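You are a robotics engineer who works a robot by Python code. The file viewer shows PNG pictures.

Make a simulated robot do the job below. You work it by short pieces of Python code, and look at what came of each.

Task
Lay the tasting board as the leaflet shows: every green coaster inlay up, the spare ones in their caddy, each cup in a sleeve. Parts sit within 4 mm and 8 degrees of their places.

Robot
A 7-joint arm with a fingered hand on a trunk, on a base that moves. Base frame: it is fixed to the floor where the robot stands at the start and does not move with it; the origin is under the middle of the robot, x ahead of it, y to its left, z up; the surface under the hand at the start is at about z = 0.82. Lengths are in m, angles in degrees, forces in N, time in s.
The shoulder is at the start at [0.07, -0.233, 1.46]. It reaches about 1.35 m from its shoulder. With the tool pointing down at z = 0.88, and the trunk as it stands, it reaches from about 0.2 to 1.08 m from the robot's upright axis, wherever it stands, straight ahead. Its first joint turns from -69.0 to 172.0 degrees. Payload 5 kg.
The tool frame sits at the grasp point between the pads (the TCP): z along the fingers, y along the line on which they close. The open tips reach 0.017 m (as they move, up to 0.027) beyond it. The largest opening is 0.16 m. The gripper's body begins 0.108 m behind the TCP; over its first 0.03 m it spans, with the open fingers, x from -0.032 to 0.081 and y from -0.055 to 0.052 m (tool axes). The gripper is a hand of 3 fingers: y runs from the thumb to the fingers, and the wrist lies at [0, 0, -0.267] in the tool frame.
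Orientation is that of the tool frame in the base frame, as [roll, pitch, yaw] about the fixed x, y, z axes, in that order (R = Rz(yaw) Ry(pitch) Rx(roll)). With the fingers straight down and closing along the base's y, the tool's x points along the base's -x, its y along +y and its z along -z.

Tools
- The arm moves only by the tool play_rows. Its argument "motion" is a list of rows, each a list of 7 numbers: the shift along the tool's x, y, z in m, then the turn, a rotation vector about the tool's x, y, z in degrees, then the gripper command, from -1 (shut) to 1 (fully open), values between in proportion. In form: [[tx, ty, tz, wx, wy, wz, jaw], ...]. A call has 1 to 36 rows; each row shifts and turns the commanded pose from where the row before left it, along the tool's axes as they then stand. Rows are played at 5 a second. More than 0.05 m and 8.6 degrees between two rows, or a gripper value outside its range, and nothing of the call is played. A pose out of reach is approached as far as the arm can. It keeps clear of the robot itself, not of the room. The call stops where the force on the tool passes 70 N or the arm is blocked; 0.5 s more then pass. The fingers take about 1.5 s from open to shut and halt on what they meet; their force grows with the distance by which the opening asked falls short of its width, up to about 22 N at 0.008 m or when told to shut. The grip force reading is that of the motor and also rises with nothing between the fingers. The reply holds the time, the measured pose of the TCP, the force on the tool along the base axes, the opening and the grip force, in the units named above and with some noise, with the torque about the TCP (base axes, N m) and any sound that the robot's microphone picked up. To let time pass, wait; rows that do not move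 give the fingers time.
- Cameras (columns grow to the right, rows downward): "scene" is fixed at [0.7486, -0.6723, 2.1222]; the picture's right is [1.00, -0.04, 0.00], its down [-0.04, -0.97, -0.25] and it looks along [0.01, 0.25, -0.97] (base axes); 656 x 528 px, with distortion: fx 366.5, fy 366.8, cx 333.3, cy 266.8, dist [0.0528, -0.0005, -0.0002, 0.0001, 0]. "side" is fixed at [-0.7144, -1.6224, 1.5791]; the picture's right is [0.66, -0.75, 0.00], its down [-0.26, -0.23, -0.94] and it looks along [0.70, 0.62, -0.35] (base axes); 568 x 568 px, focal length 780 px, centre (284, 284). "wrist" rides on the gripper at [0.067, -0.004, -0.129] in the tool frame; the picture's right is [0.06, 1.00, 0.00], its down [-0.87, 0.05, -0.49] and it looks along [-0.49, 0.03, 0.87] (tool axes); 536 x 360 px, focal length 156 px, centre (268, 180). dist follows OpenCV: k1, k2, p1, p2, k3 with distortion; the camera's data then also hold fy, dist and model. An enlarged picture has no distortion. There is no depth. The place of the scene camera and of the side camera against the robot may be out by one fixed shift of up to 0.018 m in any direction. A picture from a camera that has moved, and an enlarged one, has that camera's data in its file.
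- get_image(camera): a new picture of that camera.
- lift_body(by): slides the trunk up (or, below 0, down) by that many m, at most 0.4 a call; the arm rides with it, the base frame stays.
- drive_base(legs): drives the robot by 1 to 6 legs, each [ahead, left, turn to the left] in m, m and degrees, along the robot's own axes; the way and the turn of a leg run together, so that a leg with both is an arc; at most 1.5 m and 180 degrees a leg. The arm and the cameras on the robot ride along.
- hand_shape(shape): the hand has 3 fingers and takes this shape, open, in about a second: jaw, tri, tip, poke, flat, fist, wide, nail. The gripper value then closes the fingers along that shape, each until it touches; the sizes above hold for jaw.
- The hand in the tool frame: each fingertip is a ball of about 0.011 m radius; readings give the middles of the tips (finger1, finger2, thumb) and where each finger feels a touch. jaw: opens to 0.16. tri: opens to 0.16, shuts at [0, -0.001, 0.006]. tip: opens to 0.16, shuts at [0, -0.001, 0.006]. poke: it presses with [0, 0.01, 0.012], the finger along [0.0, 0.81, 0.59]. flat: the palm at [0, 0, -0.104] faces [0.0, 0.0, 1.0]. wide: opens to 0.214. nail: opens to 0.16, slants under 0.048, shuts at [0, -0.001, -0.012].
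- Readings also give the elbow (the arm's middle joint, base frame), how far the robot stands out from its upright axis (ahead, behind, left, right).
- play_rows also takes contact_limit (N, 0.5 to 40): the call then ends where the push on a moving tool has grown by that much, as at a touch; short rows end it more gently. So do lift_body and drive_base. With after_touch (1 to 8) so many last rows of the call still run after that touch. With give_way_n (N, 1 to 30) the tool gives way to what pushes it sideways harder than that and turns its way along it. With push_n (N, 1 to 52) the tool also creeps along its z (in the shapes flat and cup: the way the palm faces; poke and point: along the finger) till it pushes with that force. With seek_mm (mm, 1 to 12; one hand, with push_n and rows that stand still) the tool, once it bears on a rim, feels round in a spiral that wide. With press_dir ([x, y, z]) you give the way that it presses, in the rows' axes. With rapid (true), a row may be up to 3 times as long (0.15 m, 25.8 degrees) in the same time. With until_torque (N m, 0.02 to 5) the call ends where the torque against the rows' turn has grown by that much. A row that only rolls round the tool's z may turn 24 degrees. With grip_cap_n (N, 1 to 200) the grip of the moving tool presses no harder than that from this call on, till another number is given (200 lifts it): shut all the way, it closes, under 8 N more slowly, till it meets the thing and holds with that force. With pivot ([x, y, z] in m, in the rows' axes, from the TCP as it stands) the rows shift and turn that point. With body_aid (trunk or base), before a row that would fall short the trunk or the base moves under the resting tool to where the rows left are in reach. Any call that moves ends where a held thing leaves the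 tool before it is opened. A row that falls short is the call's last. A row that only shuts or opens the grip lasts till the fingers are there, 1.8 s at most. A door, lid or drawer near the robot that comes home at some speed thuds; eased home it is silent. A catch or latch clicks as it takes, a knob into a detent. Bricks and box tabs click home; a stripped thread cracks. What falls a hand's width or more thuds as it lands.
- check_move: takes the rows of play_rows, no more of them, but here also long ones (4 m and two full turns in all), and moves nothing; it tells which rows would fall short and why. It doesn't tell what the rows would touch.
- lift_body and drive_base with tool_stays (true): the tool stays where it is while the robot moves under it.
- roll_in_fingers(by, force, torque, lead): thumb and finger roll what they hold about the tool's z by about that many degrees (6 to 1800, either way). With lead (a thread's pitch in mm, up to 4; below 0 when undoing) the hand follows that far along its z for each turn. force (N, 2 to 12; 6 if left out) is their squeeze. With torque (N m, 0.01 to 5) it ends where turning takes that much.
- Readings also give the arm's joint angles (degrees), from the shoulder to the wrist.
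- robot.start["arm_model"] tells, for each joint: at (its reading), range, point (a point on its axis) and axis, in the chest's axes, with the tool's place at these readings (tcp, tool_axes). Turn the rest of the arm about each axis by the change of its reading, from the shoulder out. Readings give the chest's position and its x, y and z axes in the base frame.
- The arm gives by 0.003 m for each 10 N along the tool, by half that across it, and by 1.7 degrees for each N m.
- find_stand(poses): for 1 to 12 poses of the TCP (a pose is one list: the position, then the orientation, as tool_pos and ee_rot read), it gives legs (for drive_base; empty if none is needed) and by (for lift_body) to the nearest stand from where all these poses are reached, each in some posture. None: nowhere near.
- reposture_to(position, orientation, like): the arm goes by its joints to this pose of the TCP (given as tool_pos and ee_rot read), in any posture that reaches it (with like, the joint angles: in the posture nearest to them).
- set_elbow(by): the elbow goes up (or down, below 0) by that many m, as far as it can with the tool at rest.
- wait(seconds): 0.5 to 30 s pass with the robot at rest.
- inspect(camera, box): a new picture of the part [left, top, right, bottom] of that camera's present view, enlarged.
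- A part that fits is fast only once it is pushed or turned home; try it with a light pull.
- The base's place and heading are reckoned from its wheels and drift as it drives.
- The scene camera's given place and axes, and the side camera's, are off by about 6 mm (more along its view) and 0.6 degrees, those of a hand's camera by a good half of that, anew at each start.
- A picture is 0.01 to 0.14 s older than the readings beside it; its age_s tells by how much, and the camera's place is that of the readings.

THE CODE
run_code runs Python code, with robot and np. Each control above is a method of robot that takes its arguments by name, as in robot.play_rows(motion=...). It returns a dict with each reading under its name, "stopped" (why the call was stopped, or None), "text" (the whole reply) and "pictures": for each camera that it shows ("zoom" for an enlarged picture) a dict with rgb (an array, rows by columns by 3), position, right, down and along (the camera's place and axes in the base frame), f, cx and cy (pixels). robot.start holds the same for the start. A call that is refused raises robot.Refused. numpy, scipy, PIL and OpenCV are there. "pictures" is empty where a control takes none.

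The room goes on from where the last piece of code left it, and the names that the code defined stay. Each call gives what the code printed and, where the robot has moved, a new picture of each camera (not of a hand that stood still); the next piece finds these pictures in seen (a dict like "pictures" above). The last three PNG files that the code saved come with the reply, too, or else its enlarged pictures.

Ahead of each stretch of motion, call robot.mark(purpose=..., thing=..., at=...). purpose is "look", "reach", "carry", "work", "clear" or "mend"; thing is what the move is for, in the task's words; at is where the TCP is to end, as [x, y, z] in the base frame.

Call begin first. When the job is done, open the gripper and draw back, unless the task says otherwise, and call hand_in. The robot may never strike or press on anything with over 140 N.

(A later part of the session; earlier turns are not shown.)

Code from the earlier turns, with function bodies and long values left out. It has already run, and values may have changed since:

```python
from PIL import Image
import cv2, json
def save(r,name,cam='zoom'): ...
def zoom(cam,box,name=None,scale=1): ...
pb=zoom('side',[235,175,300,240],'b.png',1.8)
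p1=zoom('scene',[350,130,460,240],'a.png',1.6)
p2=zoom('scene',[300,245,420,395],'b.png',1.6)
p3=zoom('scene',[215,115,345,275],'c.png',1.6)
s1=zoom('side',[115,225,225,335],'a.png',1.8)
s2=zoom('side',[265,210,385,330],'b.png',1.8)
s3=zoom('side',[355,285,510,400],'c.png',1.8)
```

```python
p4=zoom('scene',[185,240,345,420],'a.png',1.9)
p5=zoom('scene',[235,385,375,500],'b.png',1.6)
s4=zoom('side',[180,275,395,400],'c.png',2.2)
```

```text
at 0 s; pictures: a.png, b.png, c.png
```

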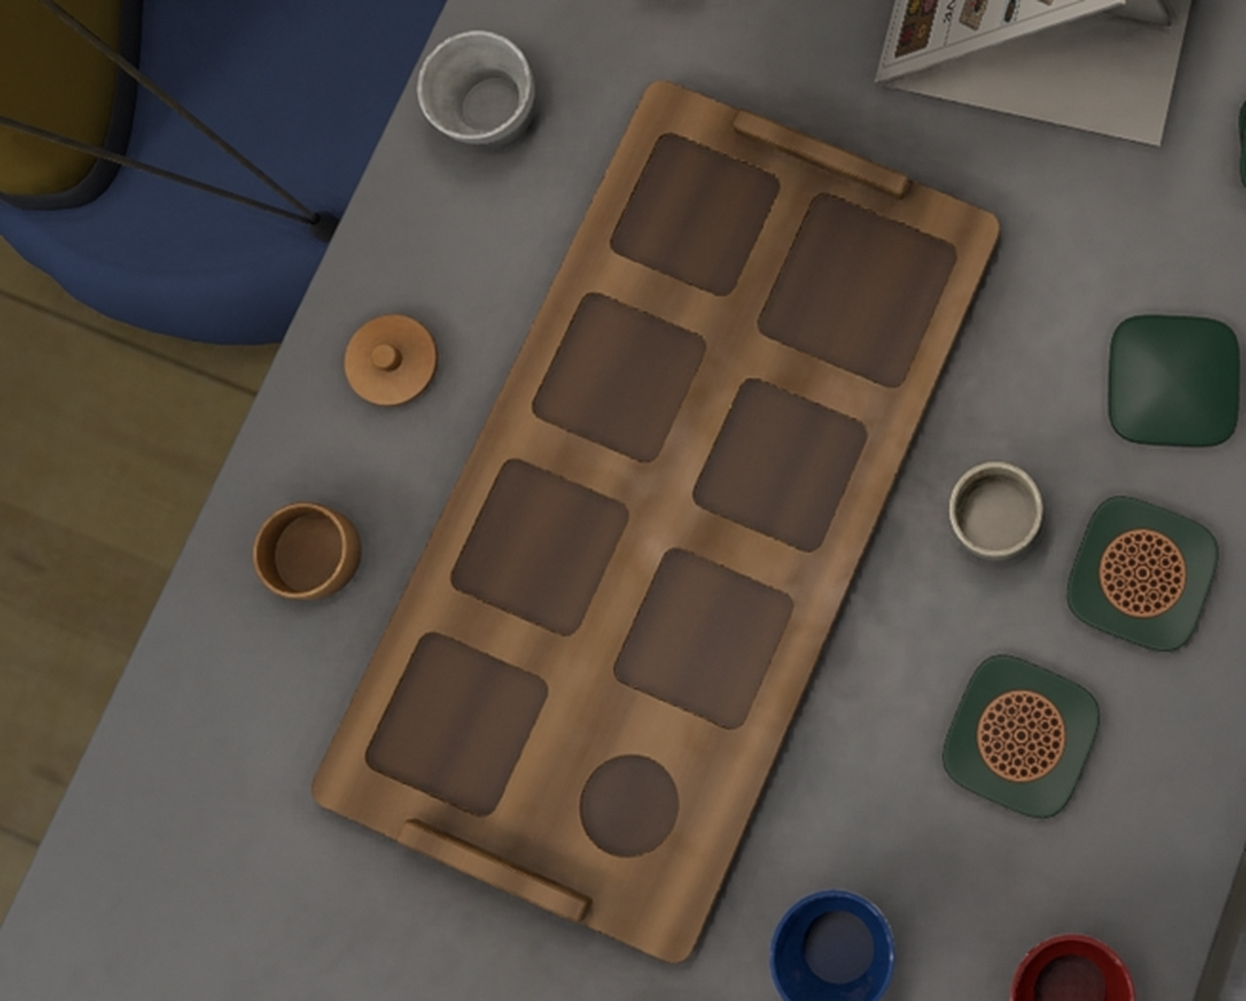

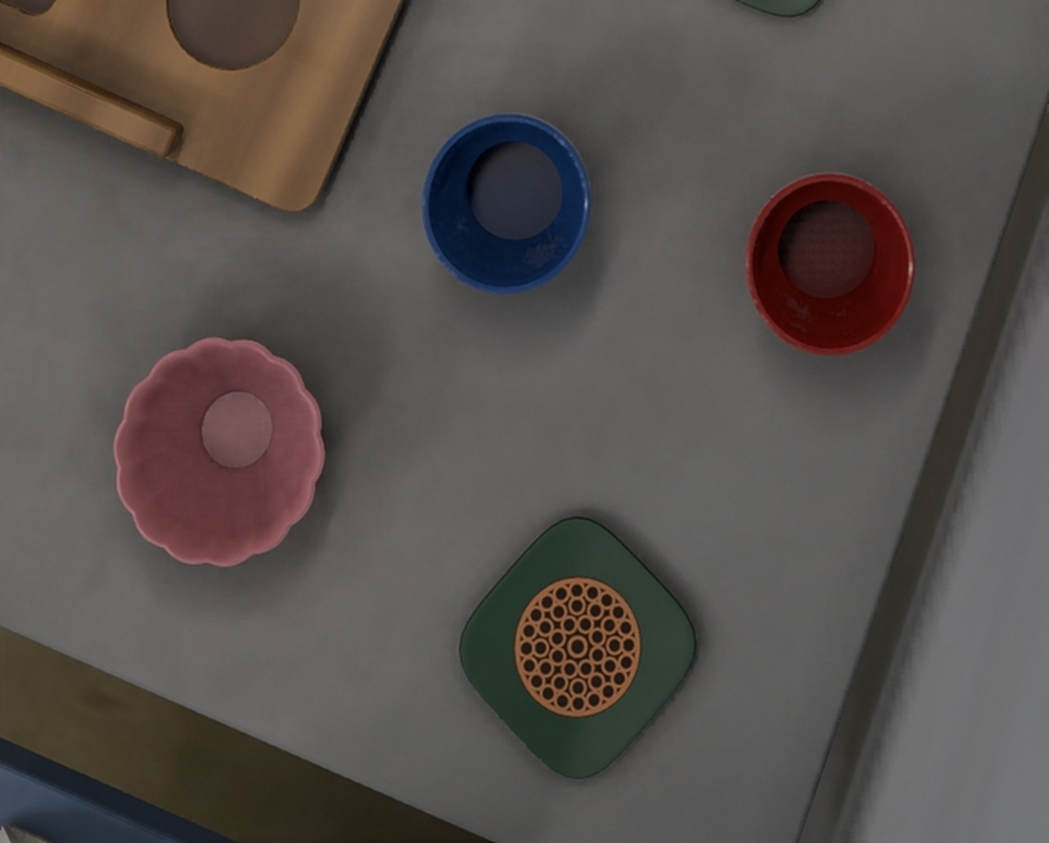

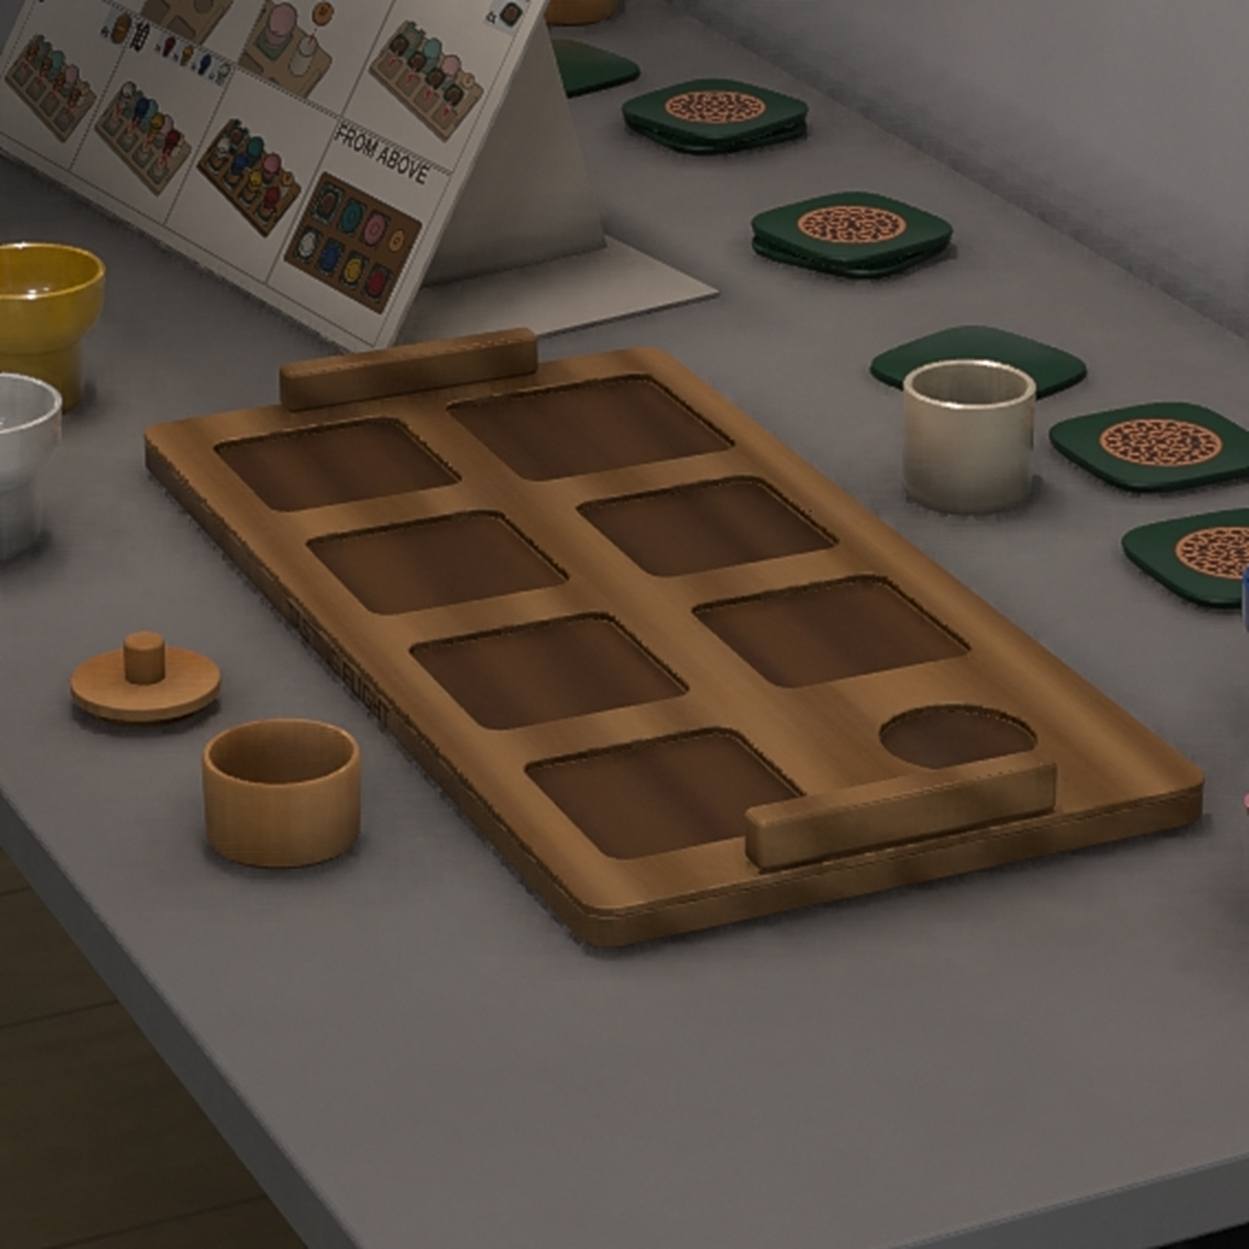

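```python
from scipy.spatial.transform import Rotation as Rot
from scipy.optimize import least_squares
np.set_printoptions(precision=4,suppress=True,linewidth=160)
def ray(p,u,v,s=1.0):
    u=(u+0.5)/s-0.5; v=(v+0.5)/s-0.5
    d=np.array(p['along'])+np.array(p['right'])*(u-p['cx'])/p['f']+np.array(p['down'])*(v-p['cy'])/p['f']
    return np.array(p['position'],float),d/np.linalg.norm(d)
def onz(p,u,v,z,s=1.0):
    o,d=ray(p,u,v,s); return o+d*(z-o[2])/d[2]
def proj(p,X,s=1.0):
    X=np.asarray(X,float)-np.array(p['position']); z=X@np.array(p['along'])
    return np.stack([(X@np.array(p['right'])/z*p['f']+p['cx']+0.5)*s-0.5,(X@np.array(p['down'])/z*p['f']+p['cy']+0.5)*s-0.5],-1)
def tri(*rays):
    A=np.zeros((3,3));b=np.zeros(3)
    for o,d in rays:
        M=np.eye(3)-np.outer(d,d);A+=M;b+=M@o
    X=np.linalg.solve(A,b)
    return X,[float(np.linalg.norm(np.cross(X-o,d))) for o,d in rays]
T={
'lidknob':(ray(p4,384,356,1.9),ray(s4,144,640,2.2)),
'sleeve1 rim':(ray(p4,300,551,1.9),ray(s4,281,750,2.2)),
'jar rim':(ray(p2,367,486,1.6),ray(s2,697,733,1.8)),
'stackB':(ray(p2,681,118,1.6),ray(s2,525,499,1.8)),
'stackA':(ray(p1,572,694,1.6),ray(s2,324,326,1.8)),
'c3':(ray(p2,515,549,1.6),ray(s3,164,271,1.8)),
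'c4':(ray(p2,393,713,1.6),ray(s3,252,396,1.8)),
'c5':(ray(p5,577,646,1.6),ray(s3,886,730,1.8)),
'blue':(ray(p5,506,204,1.6),ray(s3,363,431,1.8)),
'red':(ray(p5,830,264,1.6),ray(s3,646,335,1.8)),
'pink':(ray(p5,219,451,1.6),ray(s3,405,686,1.8)),
'teal':(ray(p3,704,116,1.6),ray(s1,239,153,1.8)),
'sleeve2':(ray(p3,691,296,1.6),ray(s1,492,292,1.8)),
'yellow':(ray(p3,490,585,1.6),ray(s1,644,479,1.8)),
'white':(ray(p3,306,737,1.6),ray(s1,564,692,1.8)),
'round pocket':(ray(p4,629,805,1.9),ray(s4,957,738,2.2)),
}
for k,v in T.items(): print(k,*tri(*v))
for k in robot.start['pictures']: print(k,{a:b for a,b in robot.start['pictures'][k].items() if a!='rgb'})
```

```text
lidknob [ 0.3626 -0.4526  0.8509] [0.011979193291670178, 0.011979193291670083]
sleeve1 rim [ 0.3189 -0.5711  0.859 ] [0.011801589659991731, 0.011801589659991639]
jar rim [ 0.7405 -0.5626  0.8759] [0.012625282805214279, 0.012625282805213968]
stackB [ 0.9494 -0.3345  0.839 ] [0.013106468505413867, 0.013106468505413537]
stackA [ 1.049  -0.1632  0.8385] [0.013630156373318299, 0.013630156373318705]
c3 [ 0.8297 -0.6009  0.8329] [0.012076353206603106, 0.012076353206603089]
c4 [ 0.7516 -0.694   0.8331] [0.012169177625624139, 0.012169177625624453]
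c5 [ 0.6636 -0.991   0.8343] [0.011367167194075383, 0.011367167194075368]
blue [ 0.6405 -0.8091  0.8903] [0.011970868345923227, 0.011970868345922961]
red [ 0.7746 -0.8372  0.8909] [0.011868704325315112, 0.011868704325314991]
pink [ 0.5191 -0.9028  0.8737] [0.011481372531363325, 0.011481372531362768]
teal [0.6965 0.1824 0.868 ] [0.01382695860747635, 0.013826958607476347]
sleeve2 [0.6834 0.0434 0.8552] [0.013382984324915335, 0.01338298432491554]
yellow [ 0.5442 -0.1851  0.8864] [0.013121938176406023, 0.013121938176405983]
white [ 0.4234 -0.2884  0.8861] [0.012136378317965187, 0.012136378317965189]
round pocket [ 0.5171 -0.7255  0.8432] [0.01167809257362858, 0.01167809257362887]
scene {'position': array([ 0.7486, -0.6723,  2.1222]), 'right': array([ 0.9993, -0.0376,  0.    ]), 'down': array([-0.0365, -0.9676, -0.2497]), 'along': array([ 0.0094,  0.2496, -0.9683]), 'f': 366.5, 'cx': 333.3, 'cy': 266.8, 'fy': 366.8, 'dist': array([ 0.0528, -0.0005, -0.0002,  0.0001,  0.    ]), 'model': 'radial', 'age_s': 0.039}
wrist {'position': array([0.7306, 0.076 , 1.1854]), 'right': array([-0.0624,  0.9981,  0.0015]), 'down': array([0.8699, 0.0537, 0.4903]), 'along': array([ 0.4892,  0.0319, -0.8716]), 'f': 156.5, 'cx': 268.0, 'cy': 180.0, 'age_s': 0.023}
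side {'position': array([-0.7144, -1.6224,  1.5791]), 'right': array([ 0.6614, -0.75  ,  0.    ]), 'down': array([-0.2627, -0.2317, -0.9366]), 'along': array([ 0.7025,  0.6195, -0.3503]), 'f': 780.3, 'cx': 284.0, 'cy': 284.0, 'age_s': 0.068}
at 0 s; pictures: none, as the robot has not moved
```

```python
h1=zoom('side',[135,105,230,200],'a.png',1.8)
h2=zoom('scene',[290,65,390,175],'b.png',1.6)
h3=zoom('side',[283,235,348,285],'c.png',1.8)
def T_of(r):
    return np.array(r['tool_pos']),Rot.from_euler('xyz',r['ee_rot'],degrees=True).as_matrix()
P0,R0=T_of(robot.start)
for t in robot.start['fingertips']:
    X=P0+R0@np.array(t); print(X,proj(h1,X,1.8),proj(h2,X,1.6))
```

```text
[0.7813 0.1698 1.0504] [333.745  806.4092] [474.938  295.0608]
[0.8111 0.1708 1.0504] [412.5611 788.203 ] [543.6374 290.9318]
[ 0.7964 -0.0116  1.0517] [822.3992 893.3546] [527.6202 665.3633]
at 0 s; pictures: a.png, b.png, c.png
```

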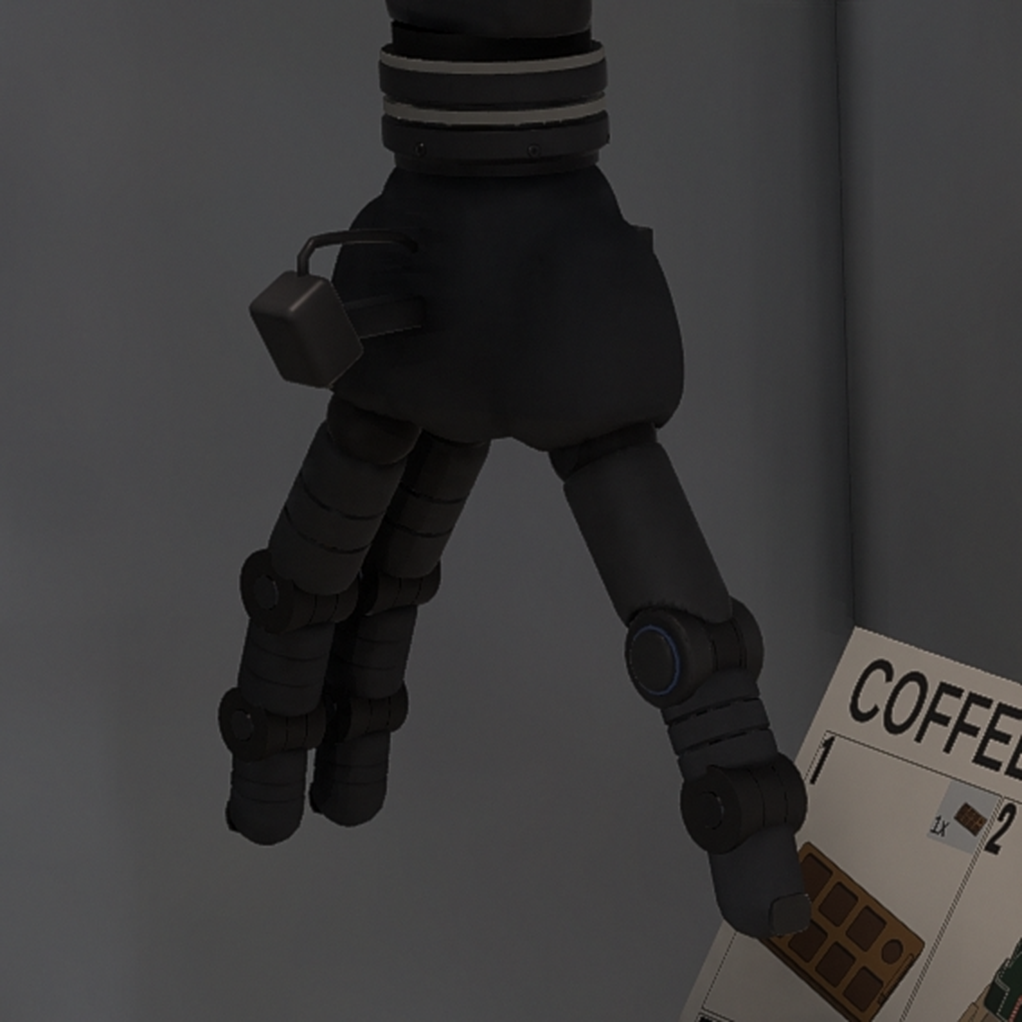

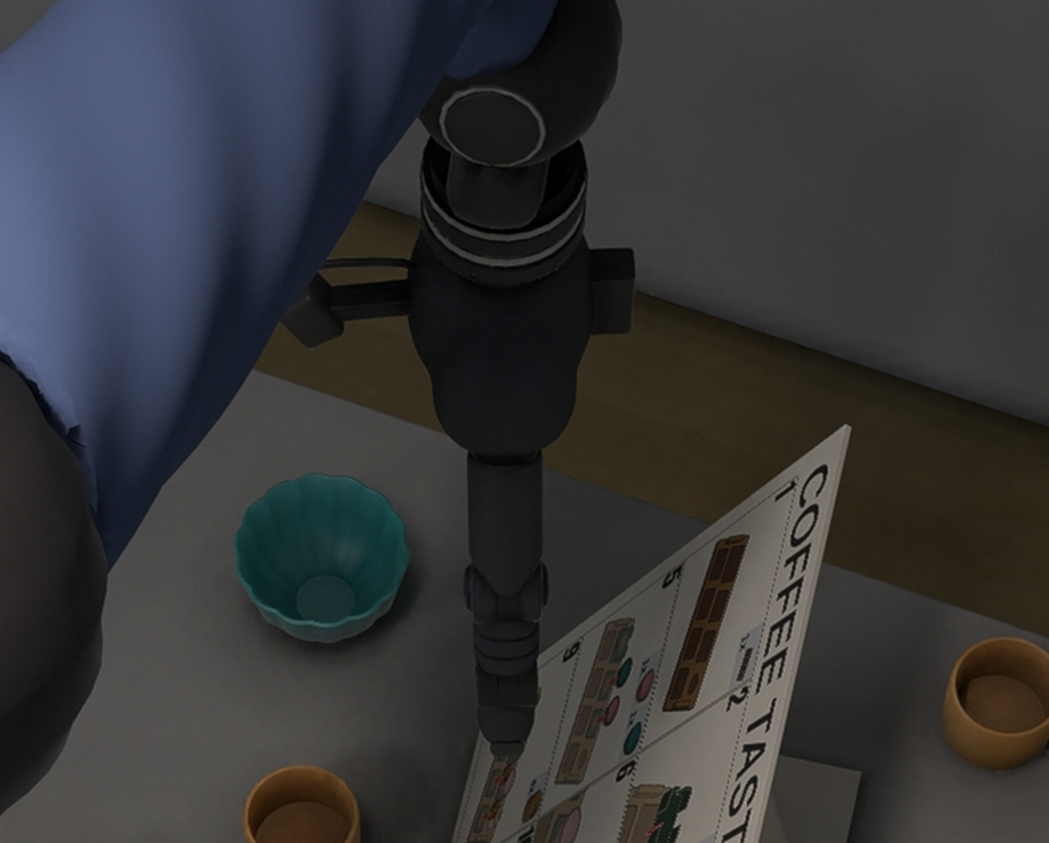

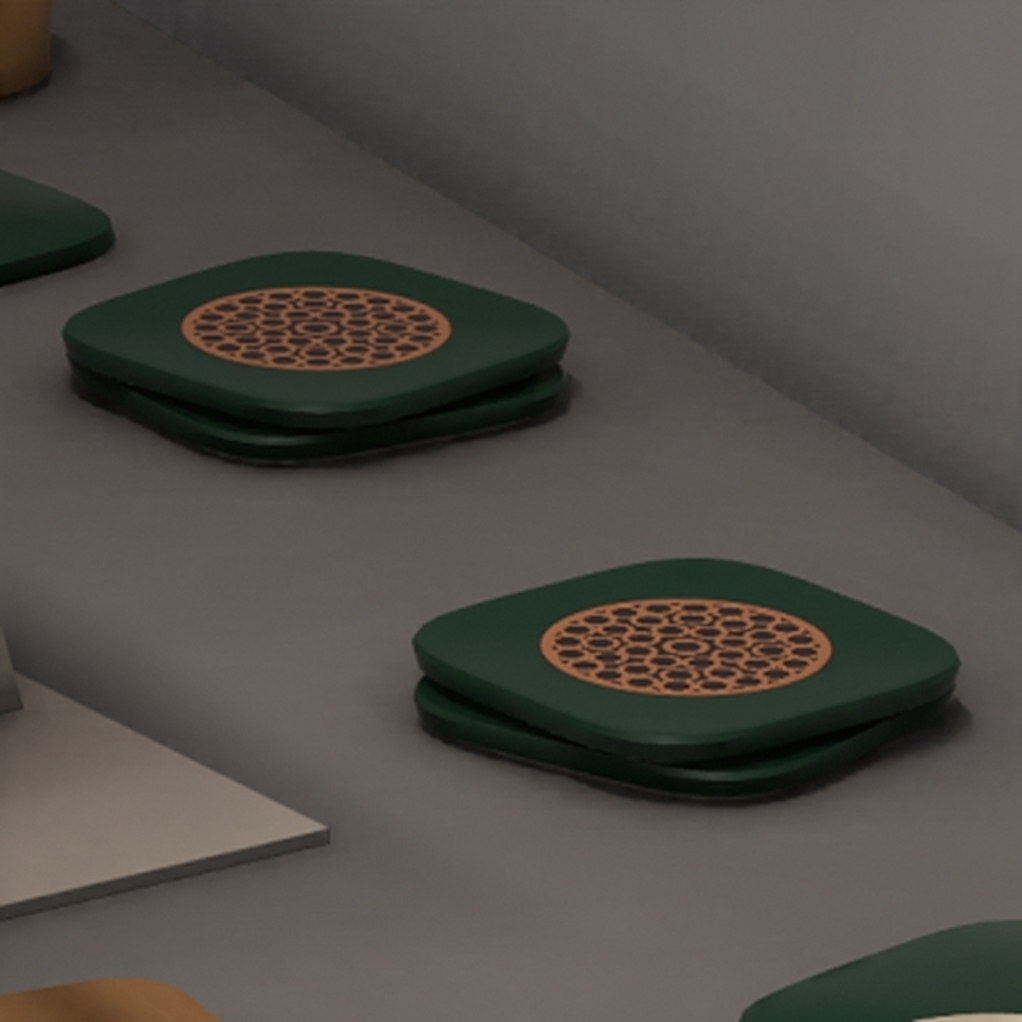

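```python
w1=zoom('wrist',[170,0,430,174],'a.png',2.2)
w2=zoom('wrist',[0,20,320,300],'b.png',2.2)
s5=zoom('side',[80,150,310,300],'c.png',2.2)
```

```text
at 0 s; pictures: a.png, b.png, c.png
```

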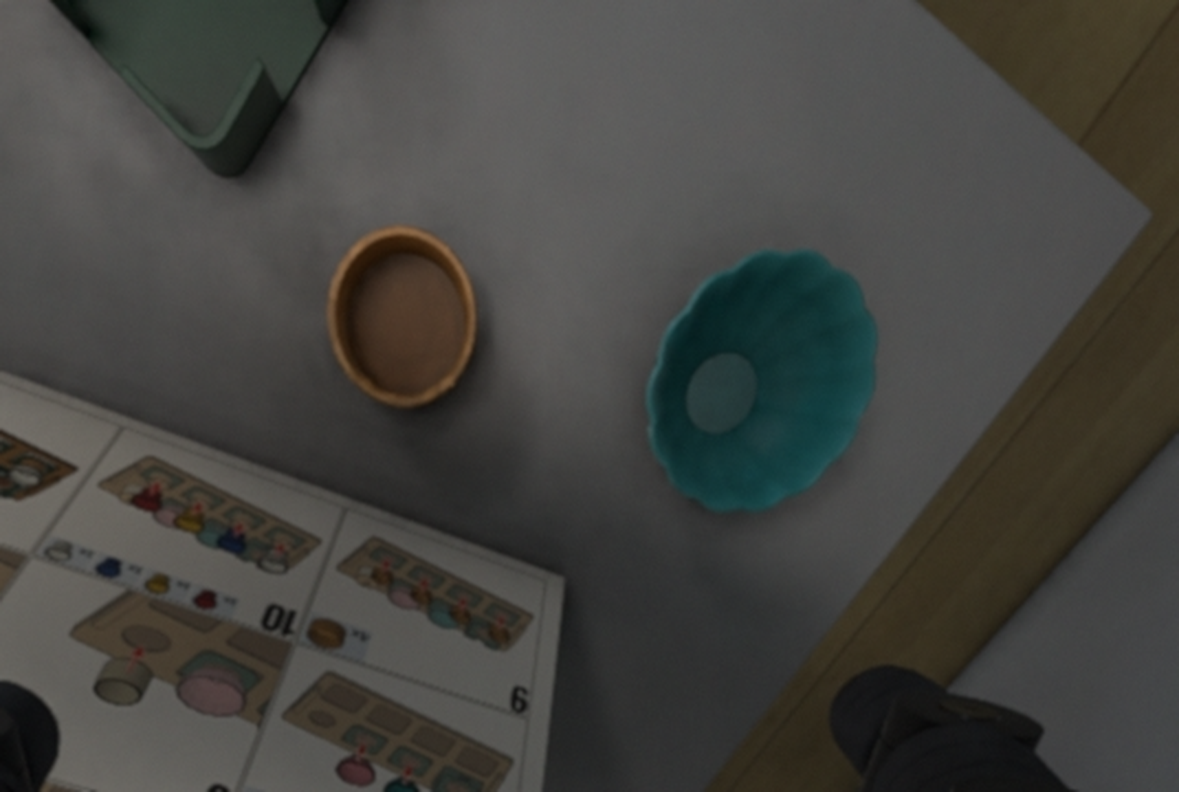

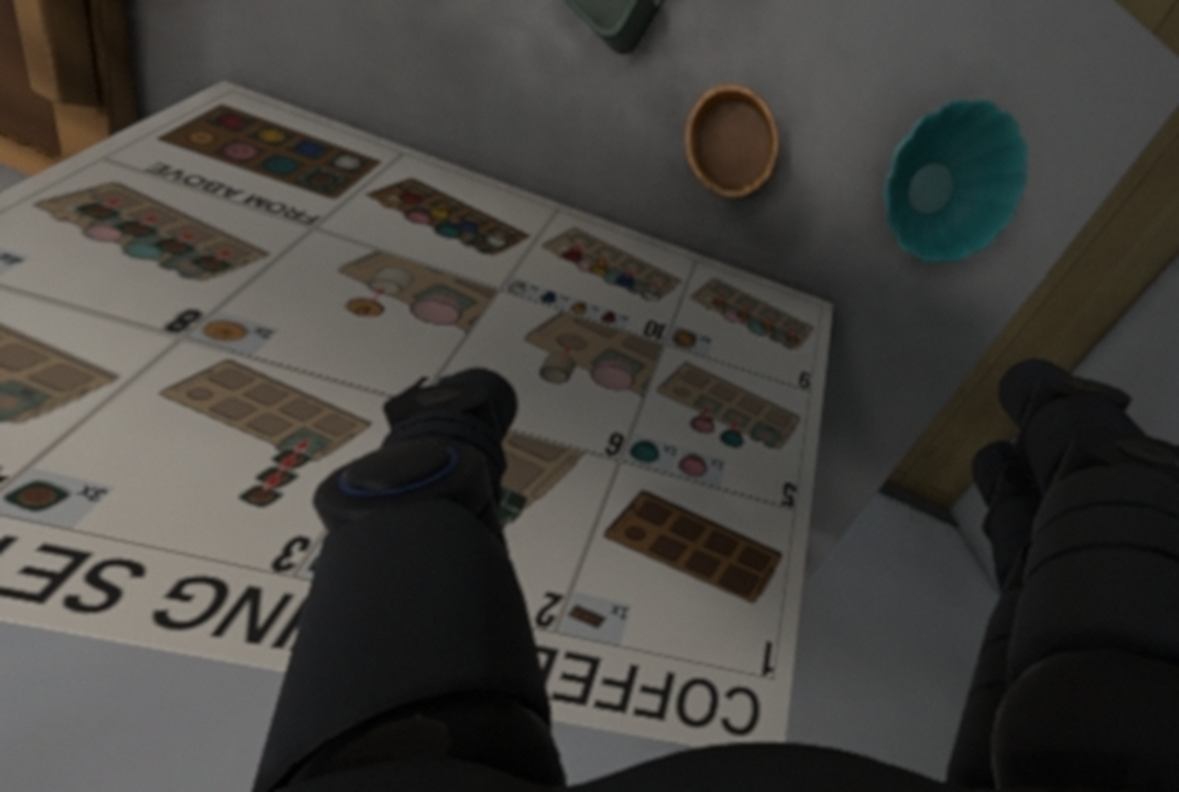

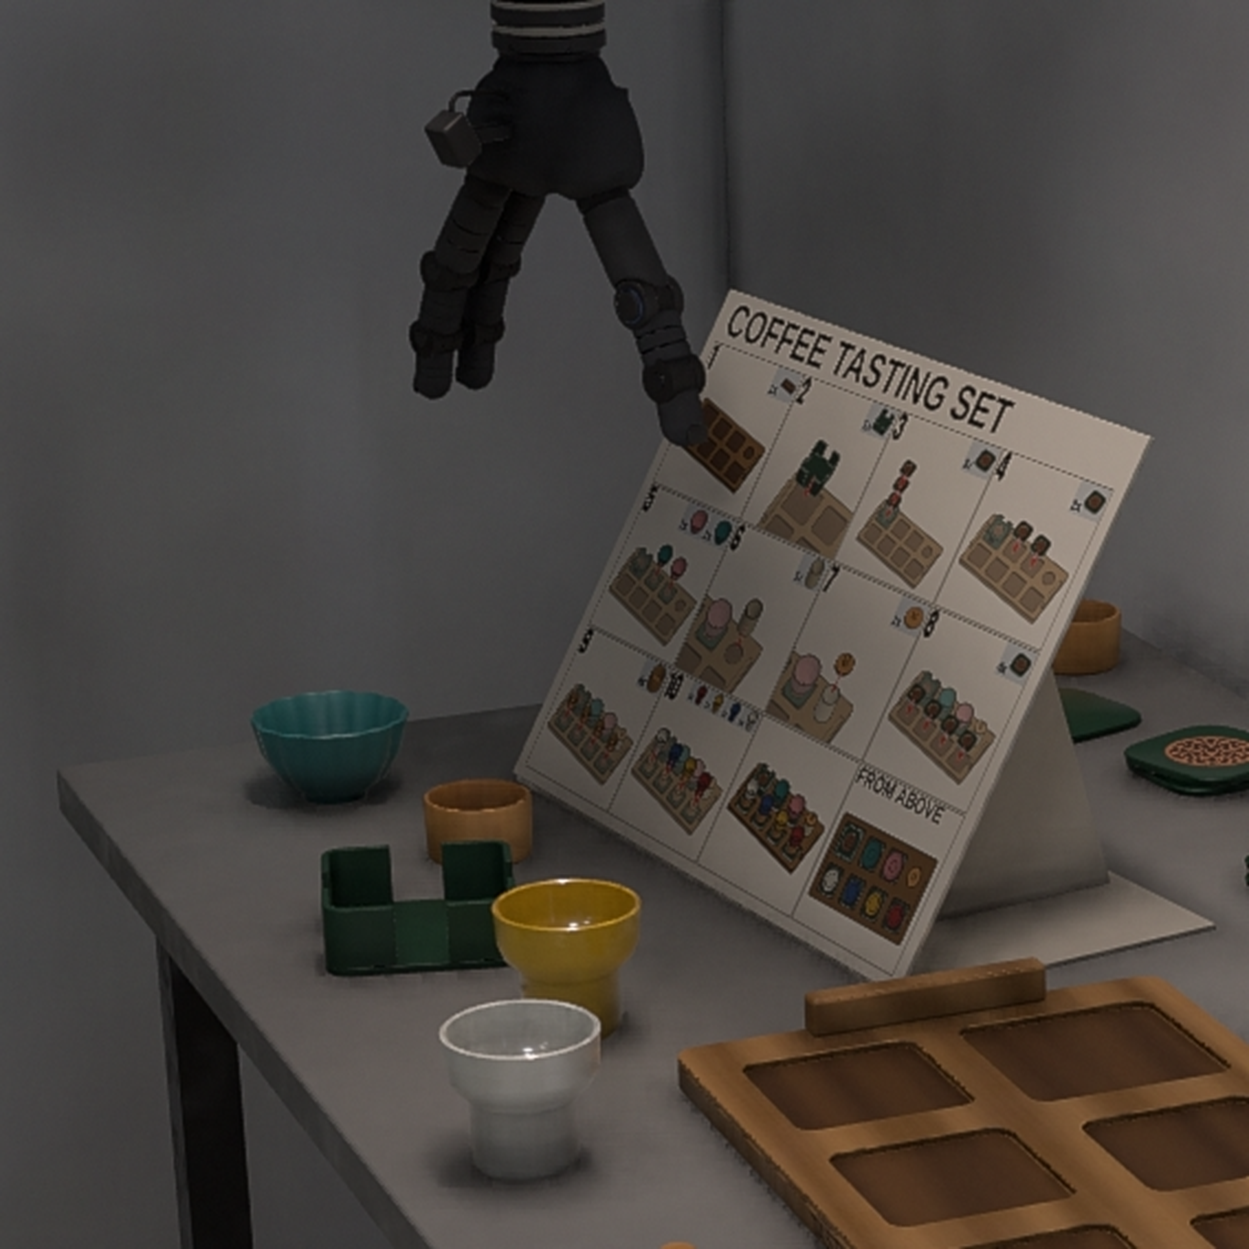

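```python
CAL={'scene':np.zeros(6),'side':np.zeros(6),'wrist':np.zeros(6)}
WR=np.array([[0.06,1,0],[-0.87,0.05,-0.49],[-0.49,0.03,0.87]])
def camname(p):
    if np.linalg.norm(np.array(p['position'])-[0.7486,-0.6723,2.1222])<1e-3: return 'scene'
    if np.linalg.norm(np.array(p['position'])-[-0.7144,-1.6224,1.5791])<1e-3: return 'side'
    return 'wrist'
def orth(M):
    U,_,V=np.linalg.svd(M); return U@V
def cor(p,cal=None):
    cal=cal or CAL; c=cal[camname(p)]
    M=orth(np.array([p['right'],p['down'],p['along']]))  # rows: cam axes
    q=dict(p); q['position']=np.array(p['position'])+M.T@c[:3]
    M2=Rot.from_rotvec(c[3:]).as_matrix().T@M
    q['right'],q['down'],q['along']=M2; return q
OBS=[] # (id,pic,u,v,s,sigma_mm)
def ob(i,p,u,v,s,sg=1.0): OBS.append((i,{k:w for k,w in p.items() if k!='rgb'},u,v,s,sg))
KNOWN={} # id->(X,sigma)
L=[('lidknob',p4,384,356,1.9,s4,144,640,2.2),('sl1',p4,300,551,1.9,s4,281,750,2.2),('jar',p2,367,486,1.6,s2,697,733,1.8),
('stackB',p2,681,118,1.6,s2,525,499,1.8),('stackA',p1,572,694,1.6,s2,324,326,1.8),('c3',p2,515,549,1.6,s3,164,271,1.8),('c4',p2,393,713,1.6,s3,252,396,1.8),
('c5',p5,577,646,1.6,s3,886,730,1.8),('blue',p5,506,204,1.6,s3,363,431,1.8),('red',p5,830,264,1.6,s3,646,335,1.8),('pink',p5,219,451,1.6,s3,405,686,1.8),
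('teal',p3,704,116,1.6,s1,239,153,1.8),('sl2',p3,691,296,1.6,s1,492,292,1.8),('yellow',p3,490,585,1.6,s1,644,479,1.8),('white',p3,306,737,1.6,s1,564,692,1.8),
('standc',p2,533,118,1.6,s2,330,598,1.8),('leafTL',h2,846,425,1.6,h1,856,627,1.8),('leafTR',p3,919,659,1.6,pb,894,241,1.8)]
for i,pa_,ua,va,sa,pb_,ub,vb,sb in L:
    ob(i,pa_,ua,va,sa,0.5); ob(i,pb_,ub,vb,sb,0.5)
ob('teal',w1,760,381,2.2,1.0); ob('sl2',w1,402,317,2.2,0.7)
ob('leafBL',w1,565,577,2.2,0.7); ob('leafBL',s5,513,772,2.2,0.7)
ob('tabc',w1,1152,213,2.2,1.0); ob('tabc',s5,57,772,2.2,1.0)
ob('leafBR',w2,226,81,2.2,1.5); ob('leafBR',p3,687,731,1.6,1.0)
tp=[P0+R0@np.array(t) for t in robot.start['fingertips']]
for n,X in zip(['f1_0','f2_0','th_0'],tp): KNOWN[n]=(X,1.0)
ob('f1_0',h1,267,809,1.8);ob('f2_0',h1,349,792,1.8);ob('th_0',h1,757,896,1.8);ob('th_0',h2,506,718,1.6)
SAME=[['c3','c4','c5'],['stackA','stackB'],['blue','red','yellow','white'],['pink','teal'],['sl1','sl2']]
ZK={'tabc':(0.82,5.0)}
def solveBA(verbose=True):
    global CAL,PTS
    ids=sorted({o[0] for o in OBS})
    X0=[]
    for i in ids:
        if i in KNOWN: X0.append(KNOWN[i][0])
        else:
            rs=[ray(cor(o[1]),o[2],o[3],o[4]) for o in OBS if o[0]==i]
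            X0.append(tri(*rs)[0] if len(rs)>1 else rs[0][0]+rs[0][1]*(0.83-rs[0][0][2])/rs[0][1][2])
    def unpack(x): return {'scene':x[:6],'side':x[6:12],'wrist':x[12:18]},x[18:21],dict(zip(ids,x[21:].reshape(-1,3)))
    Ms={n:orth(np.array([robot.start['pictures'][n][k] for k in('right','down','along')])) for n in('scene','side')}
    def res(x,rep=False):
        cal,sh,P=unpack(x); r=[]; cache={}
        for o in OBS:
            key=(tuple(o[1]['position']),tuple(o[1]['along']),o[1]['f'],o[1]['cx'])
            if key not in cache: cache[key]=cor(o[1],cal)
            q=cache[key]; e=(proj(q,P[o[0]],o[4])-[o[2],o[3]])/o[4]/q['f']*((P[o[0]]-q['position'])@q['along'])*1000
            if rep and np.abs(e).max()>0.8: print('  res',o[0],camname(o[1]),e.round(1))
            r+=list(e/o[5])
        for i,(X,sg) in KNOWN.items():
            if i in P:
                r+=list((P[i]-X)*1000/sg)
                if rep: print('  known',i,((P[i]-X)*1000).round(1))
        for g in SAME:
            z=np.array([P[i][2] for i in g]); r+=list((z-z.mean())*1000/0.3)
        for i,(z,sg) in ZK.items(): r.append((P[i][2]-z)*1000/sg)
        for n in('scene','side'):
            r+=list((cal[n][:3]-Ms[n]@sh)/np.array([0.005,0.005,0.009])); r+=list(cal[n][3:]/np.radians(0.5))
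        r+=list(sh/0.01); r+=list(cal['wrist'][:3]/0.003); r+=list(cal['wrist'][3:]/np.radians(0.35))
        return np.array(r)
    x0=np.r_[CAL['scene'],CAL['side'],CAL['wrist'],np.zeros(3),np.ravel(X0)]
    s=least_squares(res,x0,x_scale=0.01)
    CAL,sh,PTS=unpack(s.x)
    if verbose:
        res(s.x,True); print('cost',s.cost,'shift',sh)
        for n in CAL: print(n,CAL[n][:3]*1000,np.degrees(CAL[n][3:]))
        C=np.linalg.inv(s.jac.T@s.jac); sd=np.sqrt(np.diag(C))[21:].reshape(-1,3)
        for i,d in zip(ids,sd):
            if i not in KNOWN: print(i,PTS[i],(d*1000).round(1))
solveBA()
```

```text
res teal wrist [0.  1.1]
  known f1_0 [-0.1  0.1  0. ]
  known f2_0 [ 0.2 -0.2 -0.2]
  known th_0 [-0.5  0.2  0. ]
cost 7.618457176025884 shift [ 0.0022  0.0082 -0.0001]
scene [  0.832  -12.6066  -2.2916] [0.3897 0.286  0.1922]
side [-2.2198  0.0139  8.5278] [0.0417 0.4521 0.0878]
wrist [-1.0482  3.4507 -0.3008] [-0.1149  0.0988 -0.0144]
blue [ 0.6519 -0.7998  0.8851] [2.7 3.8 1.3]
c3 [ 0.8445 -0.5909  0.8278] [2.2 2.9 1.5]
c4 [ 0.7651 -0.6843  0.8278] [2.4 3.3 1.5]
c5 [ 0.674  -0.9831  0.8278] [3.2 4.5 1.5]
jar [ 0.7547 -0.5521  0.8717] [2.1 2.8 1.4]
leafBL [0.7981 0.1394 0.8269] [1.6 1.7 1.7]
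leafBR [ 0.6882 -0.2634  0.828 ] [1.7 2.1 3.2]
leafTL [0.942  0.0994 1.0862] [1.5 1.5 1.1]
leafTR [ 0.8322 -0.3053  1.086 ] [1.6 2.  1.1]
lidknob [ 0.3763 -0.439   0.8483] [2.4 2.6 1.5]
pink [ 0.5293 -0.8933  0.8686] [3.1 4.1 1.4]
red [ 0.7867 -0.8292  0.8851] [2.8 3.9 1.3]
sl1 [ 0.3317 -0.5577  0.8555] [2.8 3.  1.4]
sl2 [0.7014 0.0571 0.8552] [1.2 1.4 1.4]
stackA [ 1.0689 -0.1508  0.835 ] [2.1 1.7 1.6]
stackB [ 0.9671 -0.3231  0.835 ] [1.9 2.  1.6]
standc [ 0.8727 -0.3162  0.8239] [1.7 2.  1.6]
tabc [0.6438 0.3575 0.8177] [1.8 2.8 1.8]
teal [0.7151 0.1961 0.8687] [1.3 1.7 1.4]
white [ 0.4383 -0.2749  0.885 ] [2.  2.1 1.3]
yellow [ 0.5602 -0.1717  0.8852] [1.5 1.7 1.3]
at 0 s; pictures: none, as the robot has not moved
```

```python
BASEPIC={n:{k:v for k,v in robot.start['pictures'][n].items() if k!='rgb'} for n in('scene','side')}
def rawproj(cam,X):
    p=cor(BASEPIC[cam]); Y=np.asarray(X,float)-p['position']; z=Y@p['along']; a=Y@p['right']/z; b=Y@p['down']/z
    if cam=='scene':
        r2=a*a+b*b; k=1+0.0528*r2-0.0005*r2*r2; a=a*k;b=b*k
    return np.stack([a*p['f']+p['cx'],b*p['f']+p['cy']],-1)
def zoomat(cam,X,half=0.08,name=None,scale=1.6):
    X=np.array(X,float); c=rawproj(cam,X); p=cor(BASEPIC[cam]); d=(X-p['position'])@p['along']
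    h=max(half*p['f']/d,8); W,H=(656,528) if cam=='scene' else (568,568)
    box=[int(max(0,c[0]-h)),int(max(0,c[1]-h)),int(min(W,c[0]+h+1)),int(min(H,c[1]+h+1))]
    return zoom(cam,box,name,scale)
def ortho(p,c,half,res=0.00025,ang=0):
    n=int(round(2*half/res)); g=(np.arange(n)-(n-1)/2)*res
    U,V=np.meshgrid(g,-g); a=np.radians(ang)
    X=np.stack([c[0]+U*np.cos(a)-V*np.sin(a),c[1]+U*np.sin(a)+V*np.cos(a),np.full_like(U,c[2])],-1)
    uv=proj(cor(p),X).astype(np.float32)
    return cv2.remap(p['rgb'],uv[...,0],uv[...,1],cv2.INTER_CUBIC),X
def gridim(im,half,res=0.00025,step=0.01,gain=1.5):
    im=np.clip(im.astype(float)*gain,0,255).astype(np.uint8).copy(); n=im.shape[0]; ov=im.copy()
    for k in range(-int(half/step),int(half/step)+1):
        q=int(round((n-1)/2+k*step/res)); col=(255,255,0) if k==0 else (255,255,255)
        cv2.line(ov,(q,0),(q,n),col,1); cv2.line(ov,(0,q),(n,q),col,1)
    return cv2.addWeighted(im,0.75,ov,0.25,0)
def sample(p,X):
    uv=proj(cor(p),X).astype(np.float32)
    return cv2.remap(p['rgb'].astype(np.float32),uv[...,0],uv[...,1],cv2.INTER_LINEAR)
def rsq(a,r,n=120):
    # rounded square outline with half-size a, corner radius r: points and normals
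    P=[];N=[]
    for k in range(4):
        R=np.array([[np.cos(k*np.pi/2),-np.sin(k*np.pi/2)],[np.sin(k*np.pi/2),np.cos(k*np.pi/2)]])
        if a-r>1e-6:
            for t in np.linspace(-(a-r),a-r,n//6,endpoint=False): P.append(R@[a,t]);N.append(R@[1,0])
        for t in np.linspace(0,np.pi/2,n//12 if a-r>1e-6 else n//4,endpoint=False):
            d=np.array([np.cos(t),np.sin(t)]); P.append(R@(a-r+r*d));N.append(R@d)
    return np.array(P),np.array(N)
def R2(a): a=np.radians(a); return np.array([[np.cos(a),-np.sin(a)],[np.sin(a),np.cos(a)]])
def edges(p,c,ang,a,r,w,feat,sign):
    P,N=rsq(a,r); P=P@R2(ang).T+c[:2]; N=N@R2(ang).T
    t=np.arange(-w,w+1e-9,0.0001); XY=P[:,None]+N[:,None]*t[None,:,None]
    X=np.concatenate([XY,np.full(XY.shape[:2]+(1,),c[2])],-1)
    f=feat(sample(p,X)); from scipy.ndimage import gaussian_filter1d
    g=gaussian_filter1d(f,4,axis=1,order=1,mode='nearest'); g=np.abs(g) if sign==0 else g*sign
    k=g.argmax(1); return XY[np.arange(len(k)),k],g.max(1)
def sdf(q,a,r):
    d=np.abs(q)-(a-r); return np.linalg.norm(np.maximum(d,0),axis=1)+np.minimum(d.max(1),0)-r
def fitsq(p,c,ang,a,r,feat,sign=1,w=0.005,circle=False,fix=False):
    c=np.array(c,float)
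    for ww in(w,0.002):
        E,g=edges(p,c,ang,a,a if circle else r,ww,feat,sign); E=E[g>0.3*np.median(g)]
        if circle:
            s=least_squares(lambda x:np.linalg.norm(E-x[:2],axis=1)-x[2],[c[0],c[1],a],loss='cauchy',f_scale=0.0003,x_scale=0.01); c[:2]=s.x[:2];a=s.x[2]
        else:
            s=least_squares(lambda x:sdf((E-x[:2])@R2(x[2]),a if fix else x[3],r if fix else x[4]),[c[0],c[1],ang,a,r],loss='cauchy',f_scale=0.0003,x_scale=[.01,.01,10,.01,.01]); c[:2]=s.x[:2];ang=s.x[2]
            if not fix:a,r=s.x[3:]
    return c,ang,a,r,np.median(np.abs(s.fun))*1000
lum=lambda I:I.mean(-1)
# board top height from the round pocket / near corners
pk_px={'F1':(695,213),'F2':(619,377),'F3':(539,547),'F4':(457,723),'B1':(858,290),'B2':(780,464),'B3':(704,638),'B4':(629,805)}
for zz in (0.833,0.835,0.837,0.839):
    out=[]
    for k in ('F2','B2','B1'):
        c=onz(cor(p4),*pk_px[k],zz,1.9); p=zoomat('scene',c,0.075)
        c,ang,a,r,e=fitsq(p,c,-25,0.048 if k=='B1' else 0.041,0.01,lum)
        out.append((k,c,round(ang,2),round(a*2000,1),round(r*1000,1),round(e,2)))
    print(out)
print(tri(ray(cor(p4),629,805,1.9),ray(cor(s4),957,738,2.2)))
cb=onz(cor(p4),660,510,0.838,1.9)
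im,_=ortho(p4,cb,0.25,0.0005,-25); Image.fromarray(gridim(im,0.25,0.0005,0.05)).save('a.png')
cc=onz(cor(p3),544,415,0.825,1.6); p=zoomat('scene',cc,0.09); print(cc)
im,_=ortho(p,cc,0.08,0.0002,45); Image.fromarray(gridim(im,0.08,0.0002,0.01,2.5)).save('b.png')
c=PTS['c4']; p=zoomat('scene',c,0.08)
im,_=ortho(p,c,0.06,0.00015,-22); Image.fromarray(gridim(im,0.06,0.00015,0.01)).save('c.png')
```

```text
[('F2', array([ 0.521 , -0.4559,  0.833 ]), np.float64(-25.03), np.float64(87.5), np.float64(9.7), np.float64(0.09)), ('B2', array([ 0.6221, -0.5153,  0.833 ]), np.float64(-24.99), np.float64(87.8), np.float64(9.7), np.float64(0.09)), ('B1', array([ 0.6731, -0.4062,  0.833 ]), np.float64(-25.02), np.float64(101.8), np.float64(9.6), np.float64(0.11))]
[('F2', array([ 0.5214, -0.4562,  0.835 ]), np.float64(-25.02), np.float64(87.4), np.float64(9.8), np.float64(0.06)), ('B2', array([ 0.6223, -0.5155,  0.835 ]), np.float64(-24.99), np.float64(87.6), np.float64(9.6), np.float64(0.08)), ('B1', array([ 0.6732, -0.4066,  0.835 ]), np.float64(-25.02), np.float64(101.6), np.float64(9.5), np.float64(0.1))]
[('F2', array([ 0.5218, -0.4565,  0.837 ]), np.float64(-25.04), np.float64(87.3), np.float64(9.8), np.float64(0.08)), ('B2', array([ 0.6225, -0.5157,  0.837 ]), np.float64(-24.97), np.float64(87.5), np.float64(9.6), np.float64(0.09)), ('B1', array([ 0.6733, -0.407 ,  0.837 ]), np.float64(-25.03), np.float64(101.5), np.float64(9.6), np.float64(0.09))]
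[('F2', array([ 0.5221, -0.4569,  0.839 ]), np.float64(-25.04), np.float64(87.1), np.float64(9.7), np.float64(0.08)), ('B2', array([ 0.6227, -0.516 ,  0.839 ]), np.float64(-24.99), np.float64(87.3), np.float64(9.6), np.float64(0.09)), ('B1', array([ 0.6734, -0.4074,  0.839 ]), np.float64(-25.01), np.float64(101.3), np.float64(9.5), np.float64(0.1))]
(array([ 0.5291, -0.7146,  0.8386]), [0.0002477559574141092, 0.00024775595741384536])
[ 0.5905 -0.0179  0.825 ]
at 0 s; pictures: a.png, b.png, c.png
```

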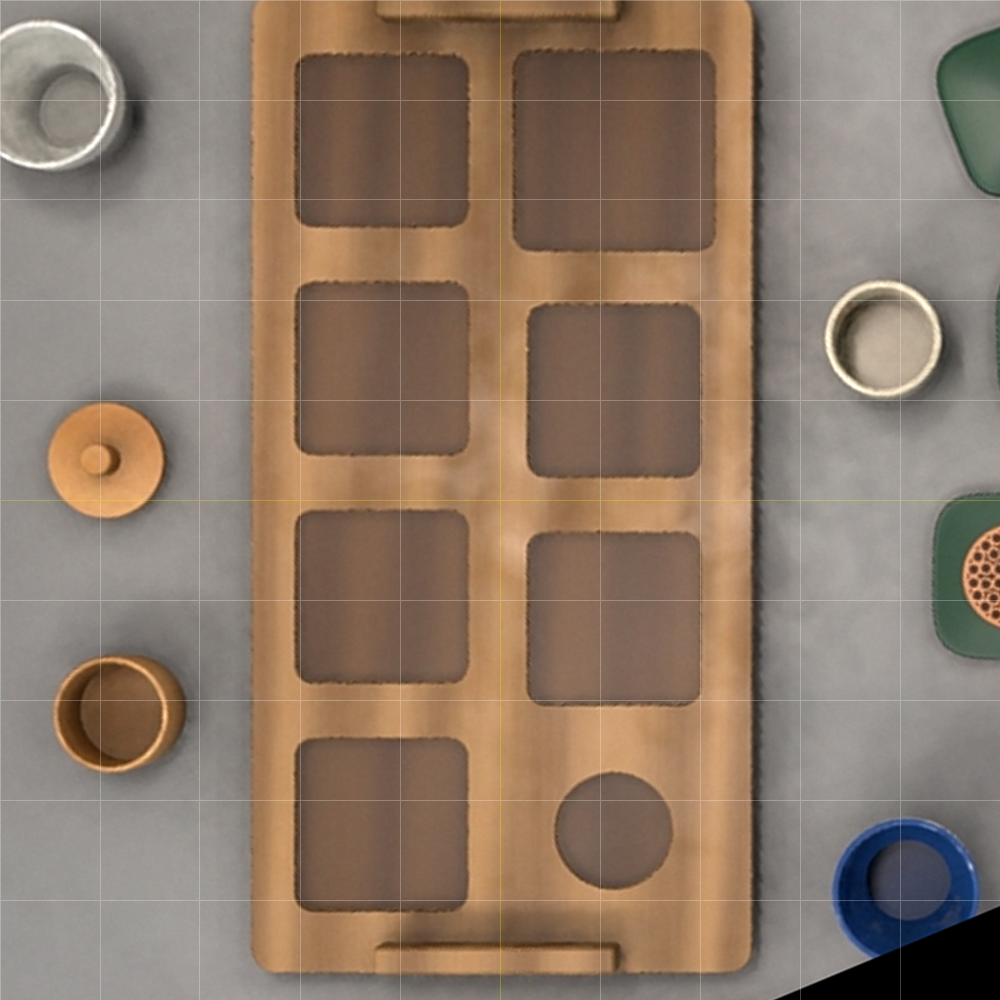

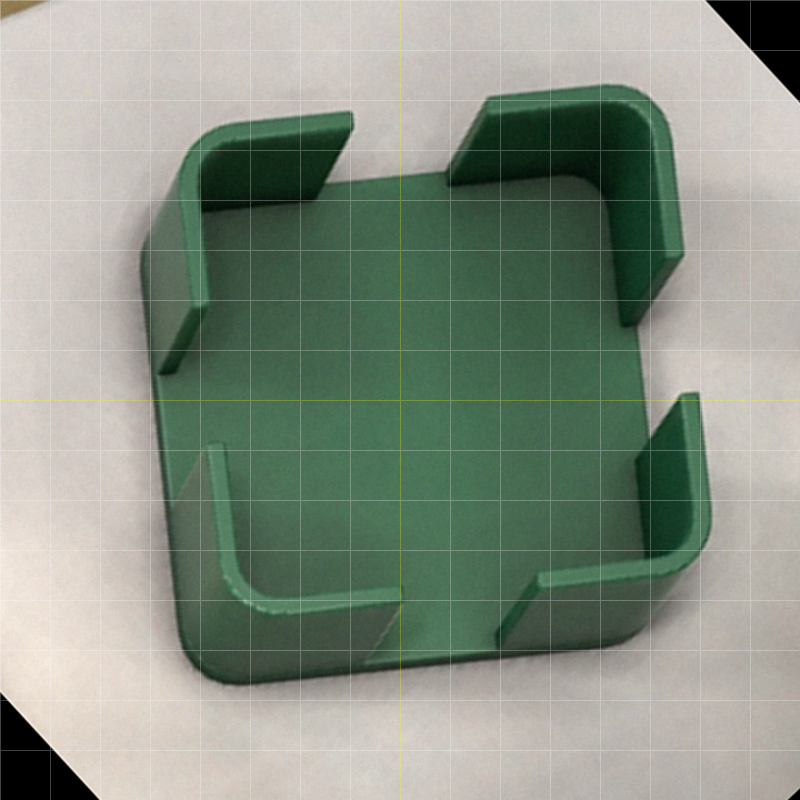

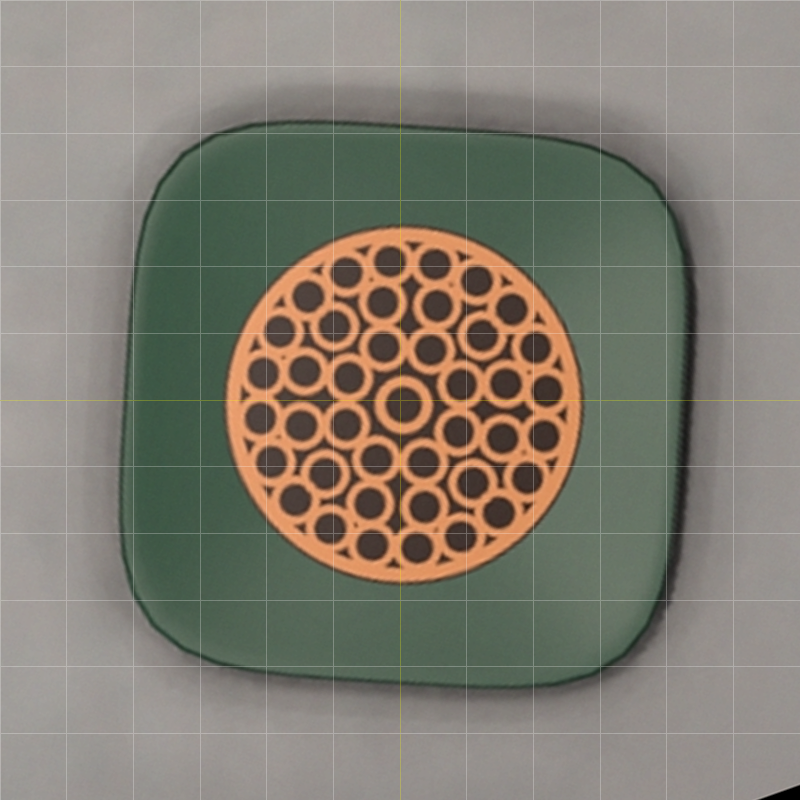

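```python
def vortho(p,c,half=0.05,res=0.00015):
    # vertical plane through c facing the camera
    q=cor(p); d=np.array(c)-q['position']; d[2]=0; d/=np.linalg.norm(d); rt=np.array([d[1],-d[0],0])
    n=int(round(2*half/res)); g=(np.arange(n)-(n-1)/2)*res; U,V=np.meshgrid(g,-g)
    X=np.array(c)+U[...,None]*rt+V[...,None]*np.array([0,0,1.])
    uv=proj(q,X).astype(np.float32); return cv2.remap(p['rgb'],uv[...,0],uv[...,1],cv2.INTER_CUBIC)
ims=[]
for k in ('white','pink','jar','sl1','lidknob','c4'):
    c=PTS[k].copy(); c[2]=0.85; p=zoomat('side',c,0.08)
    ims.append(gridim(vortho(p,c,0.055,0.0002),0.055,0.0002,0.01))
Image.fromarray(np.vstack([np.hstack(ims[:3]),np.hstack(ims[3:])])).save('a.png')
p=zoomat('side',[0.5225,-0.456,0.838],0.09,'b.png',2.0); pz=p
p=zoomat('side',[0.82,-0.47,0.83],0.07,'c.png',1.6)
```

```text
at 0 s; pictures: a.png, b.png, c.png
```

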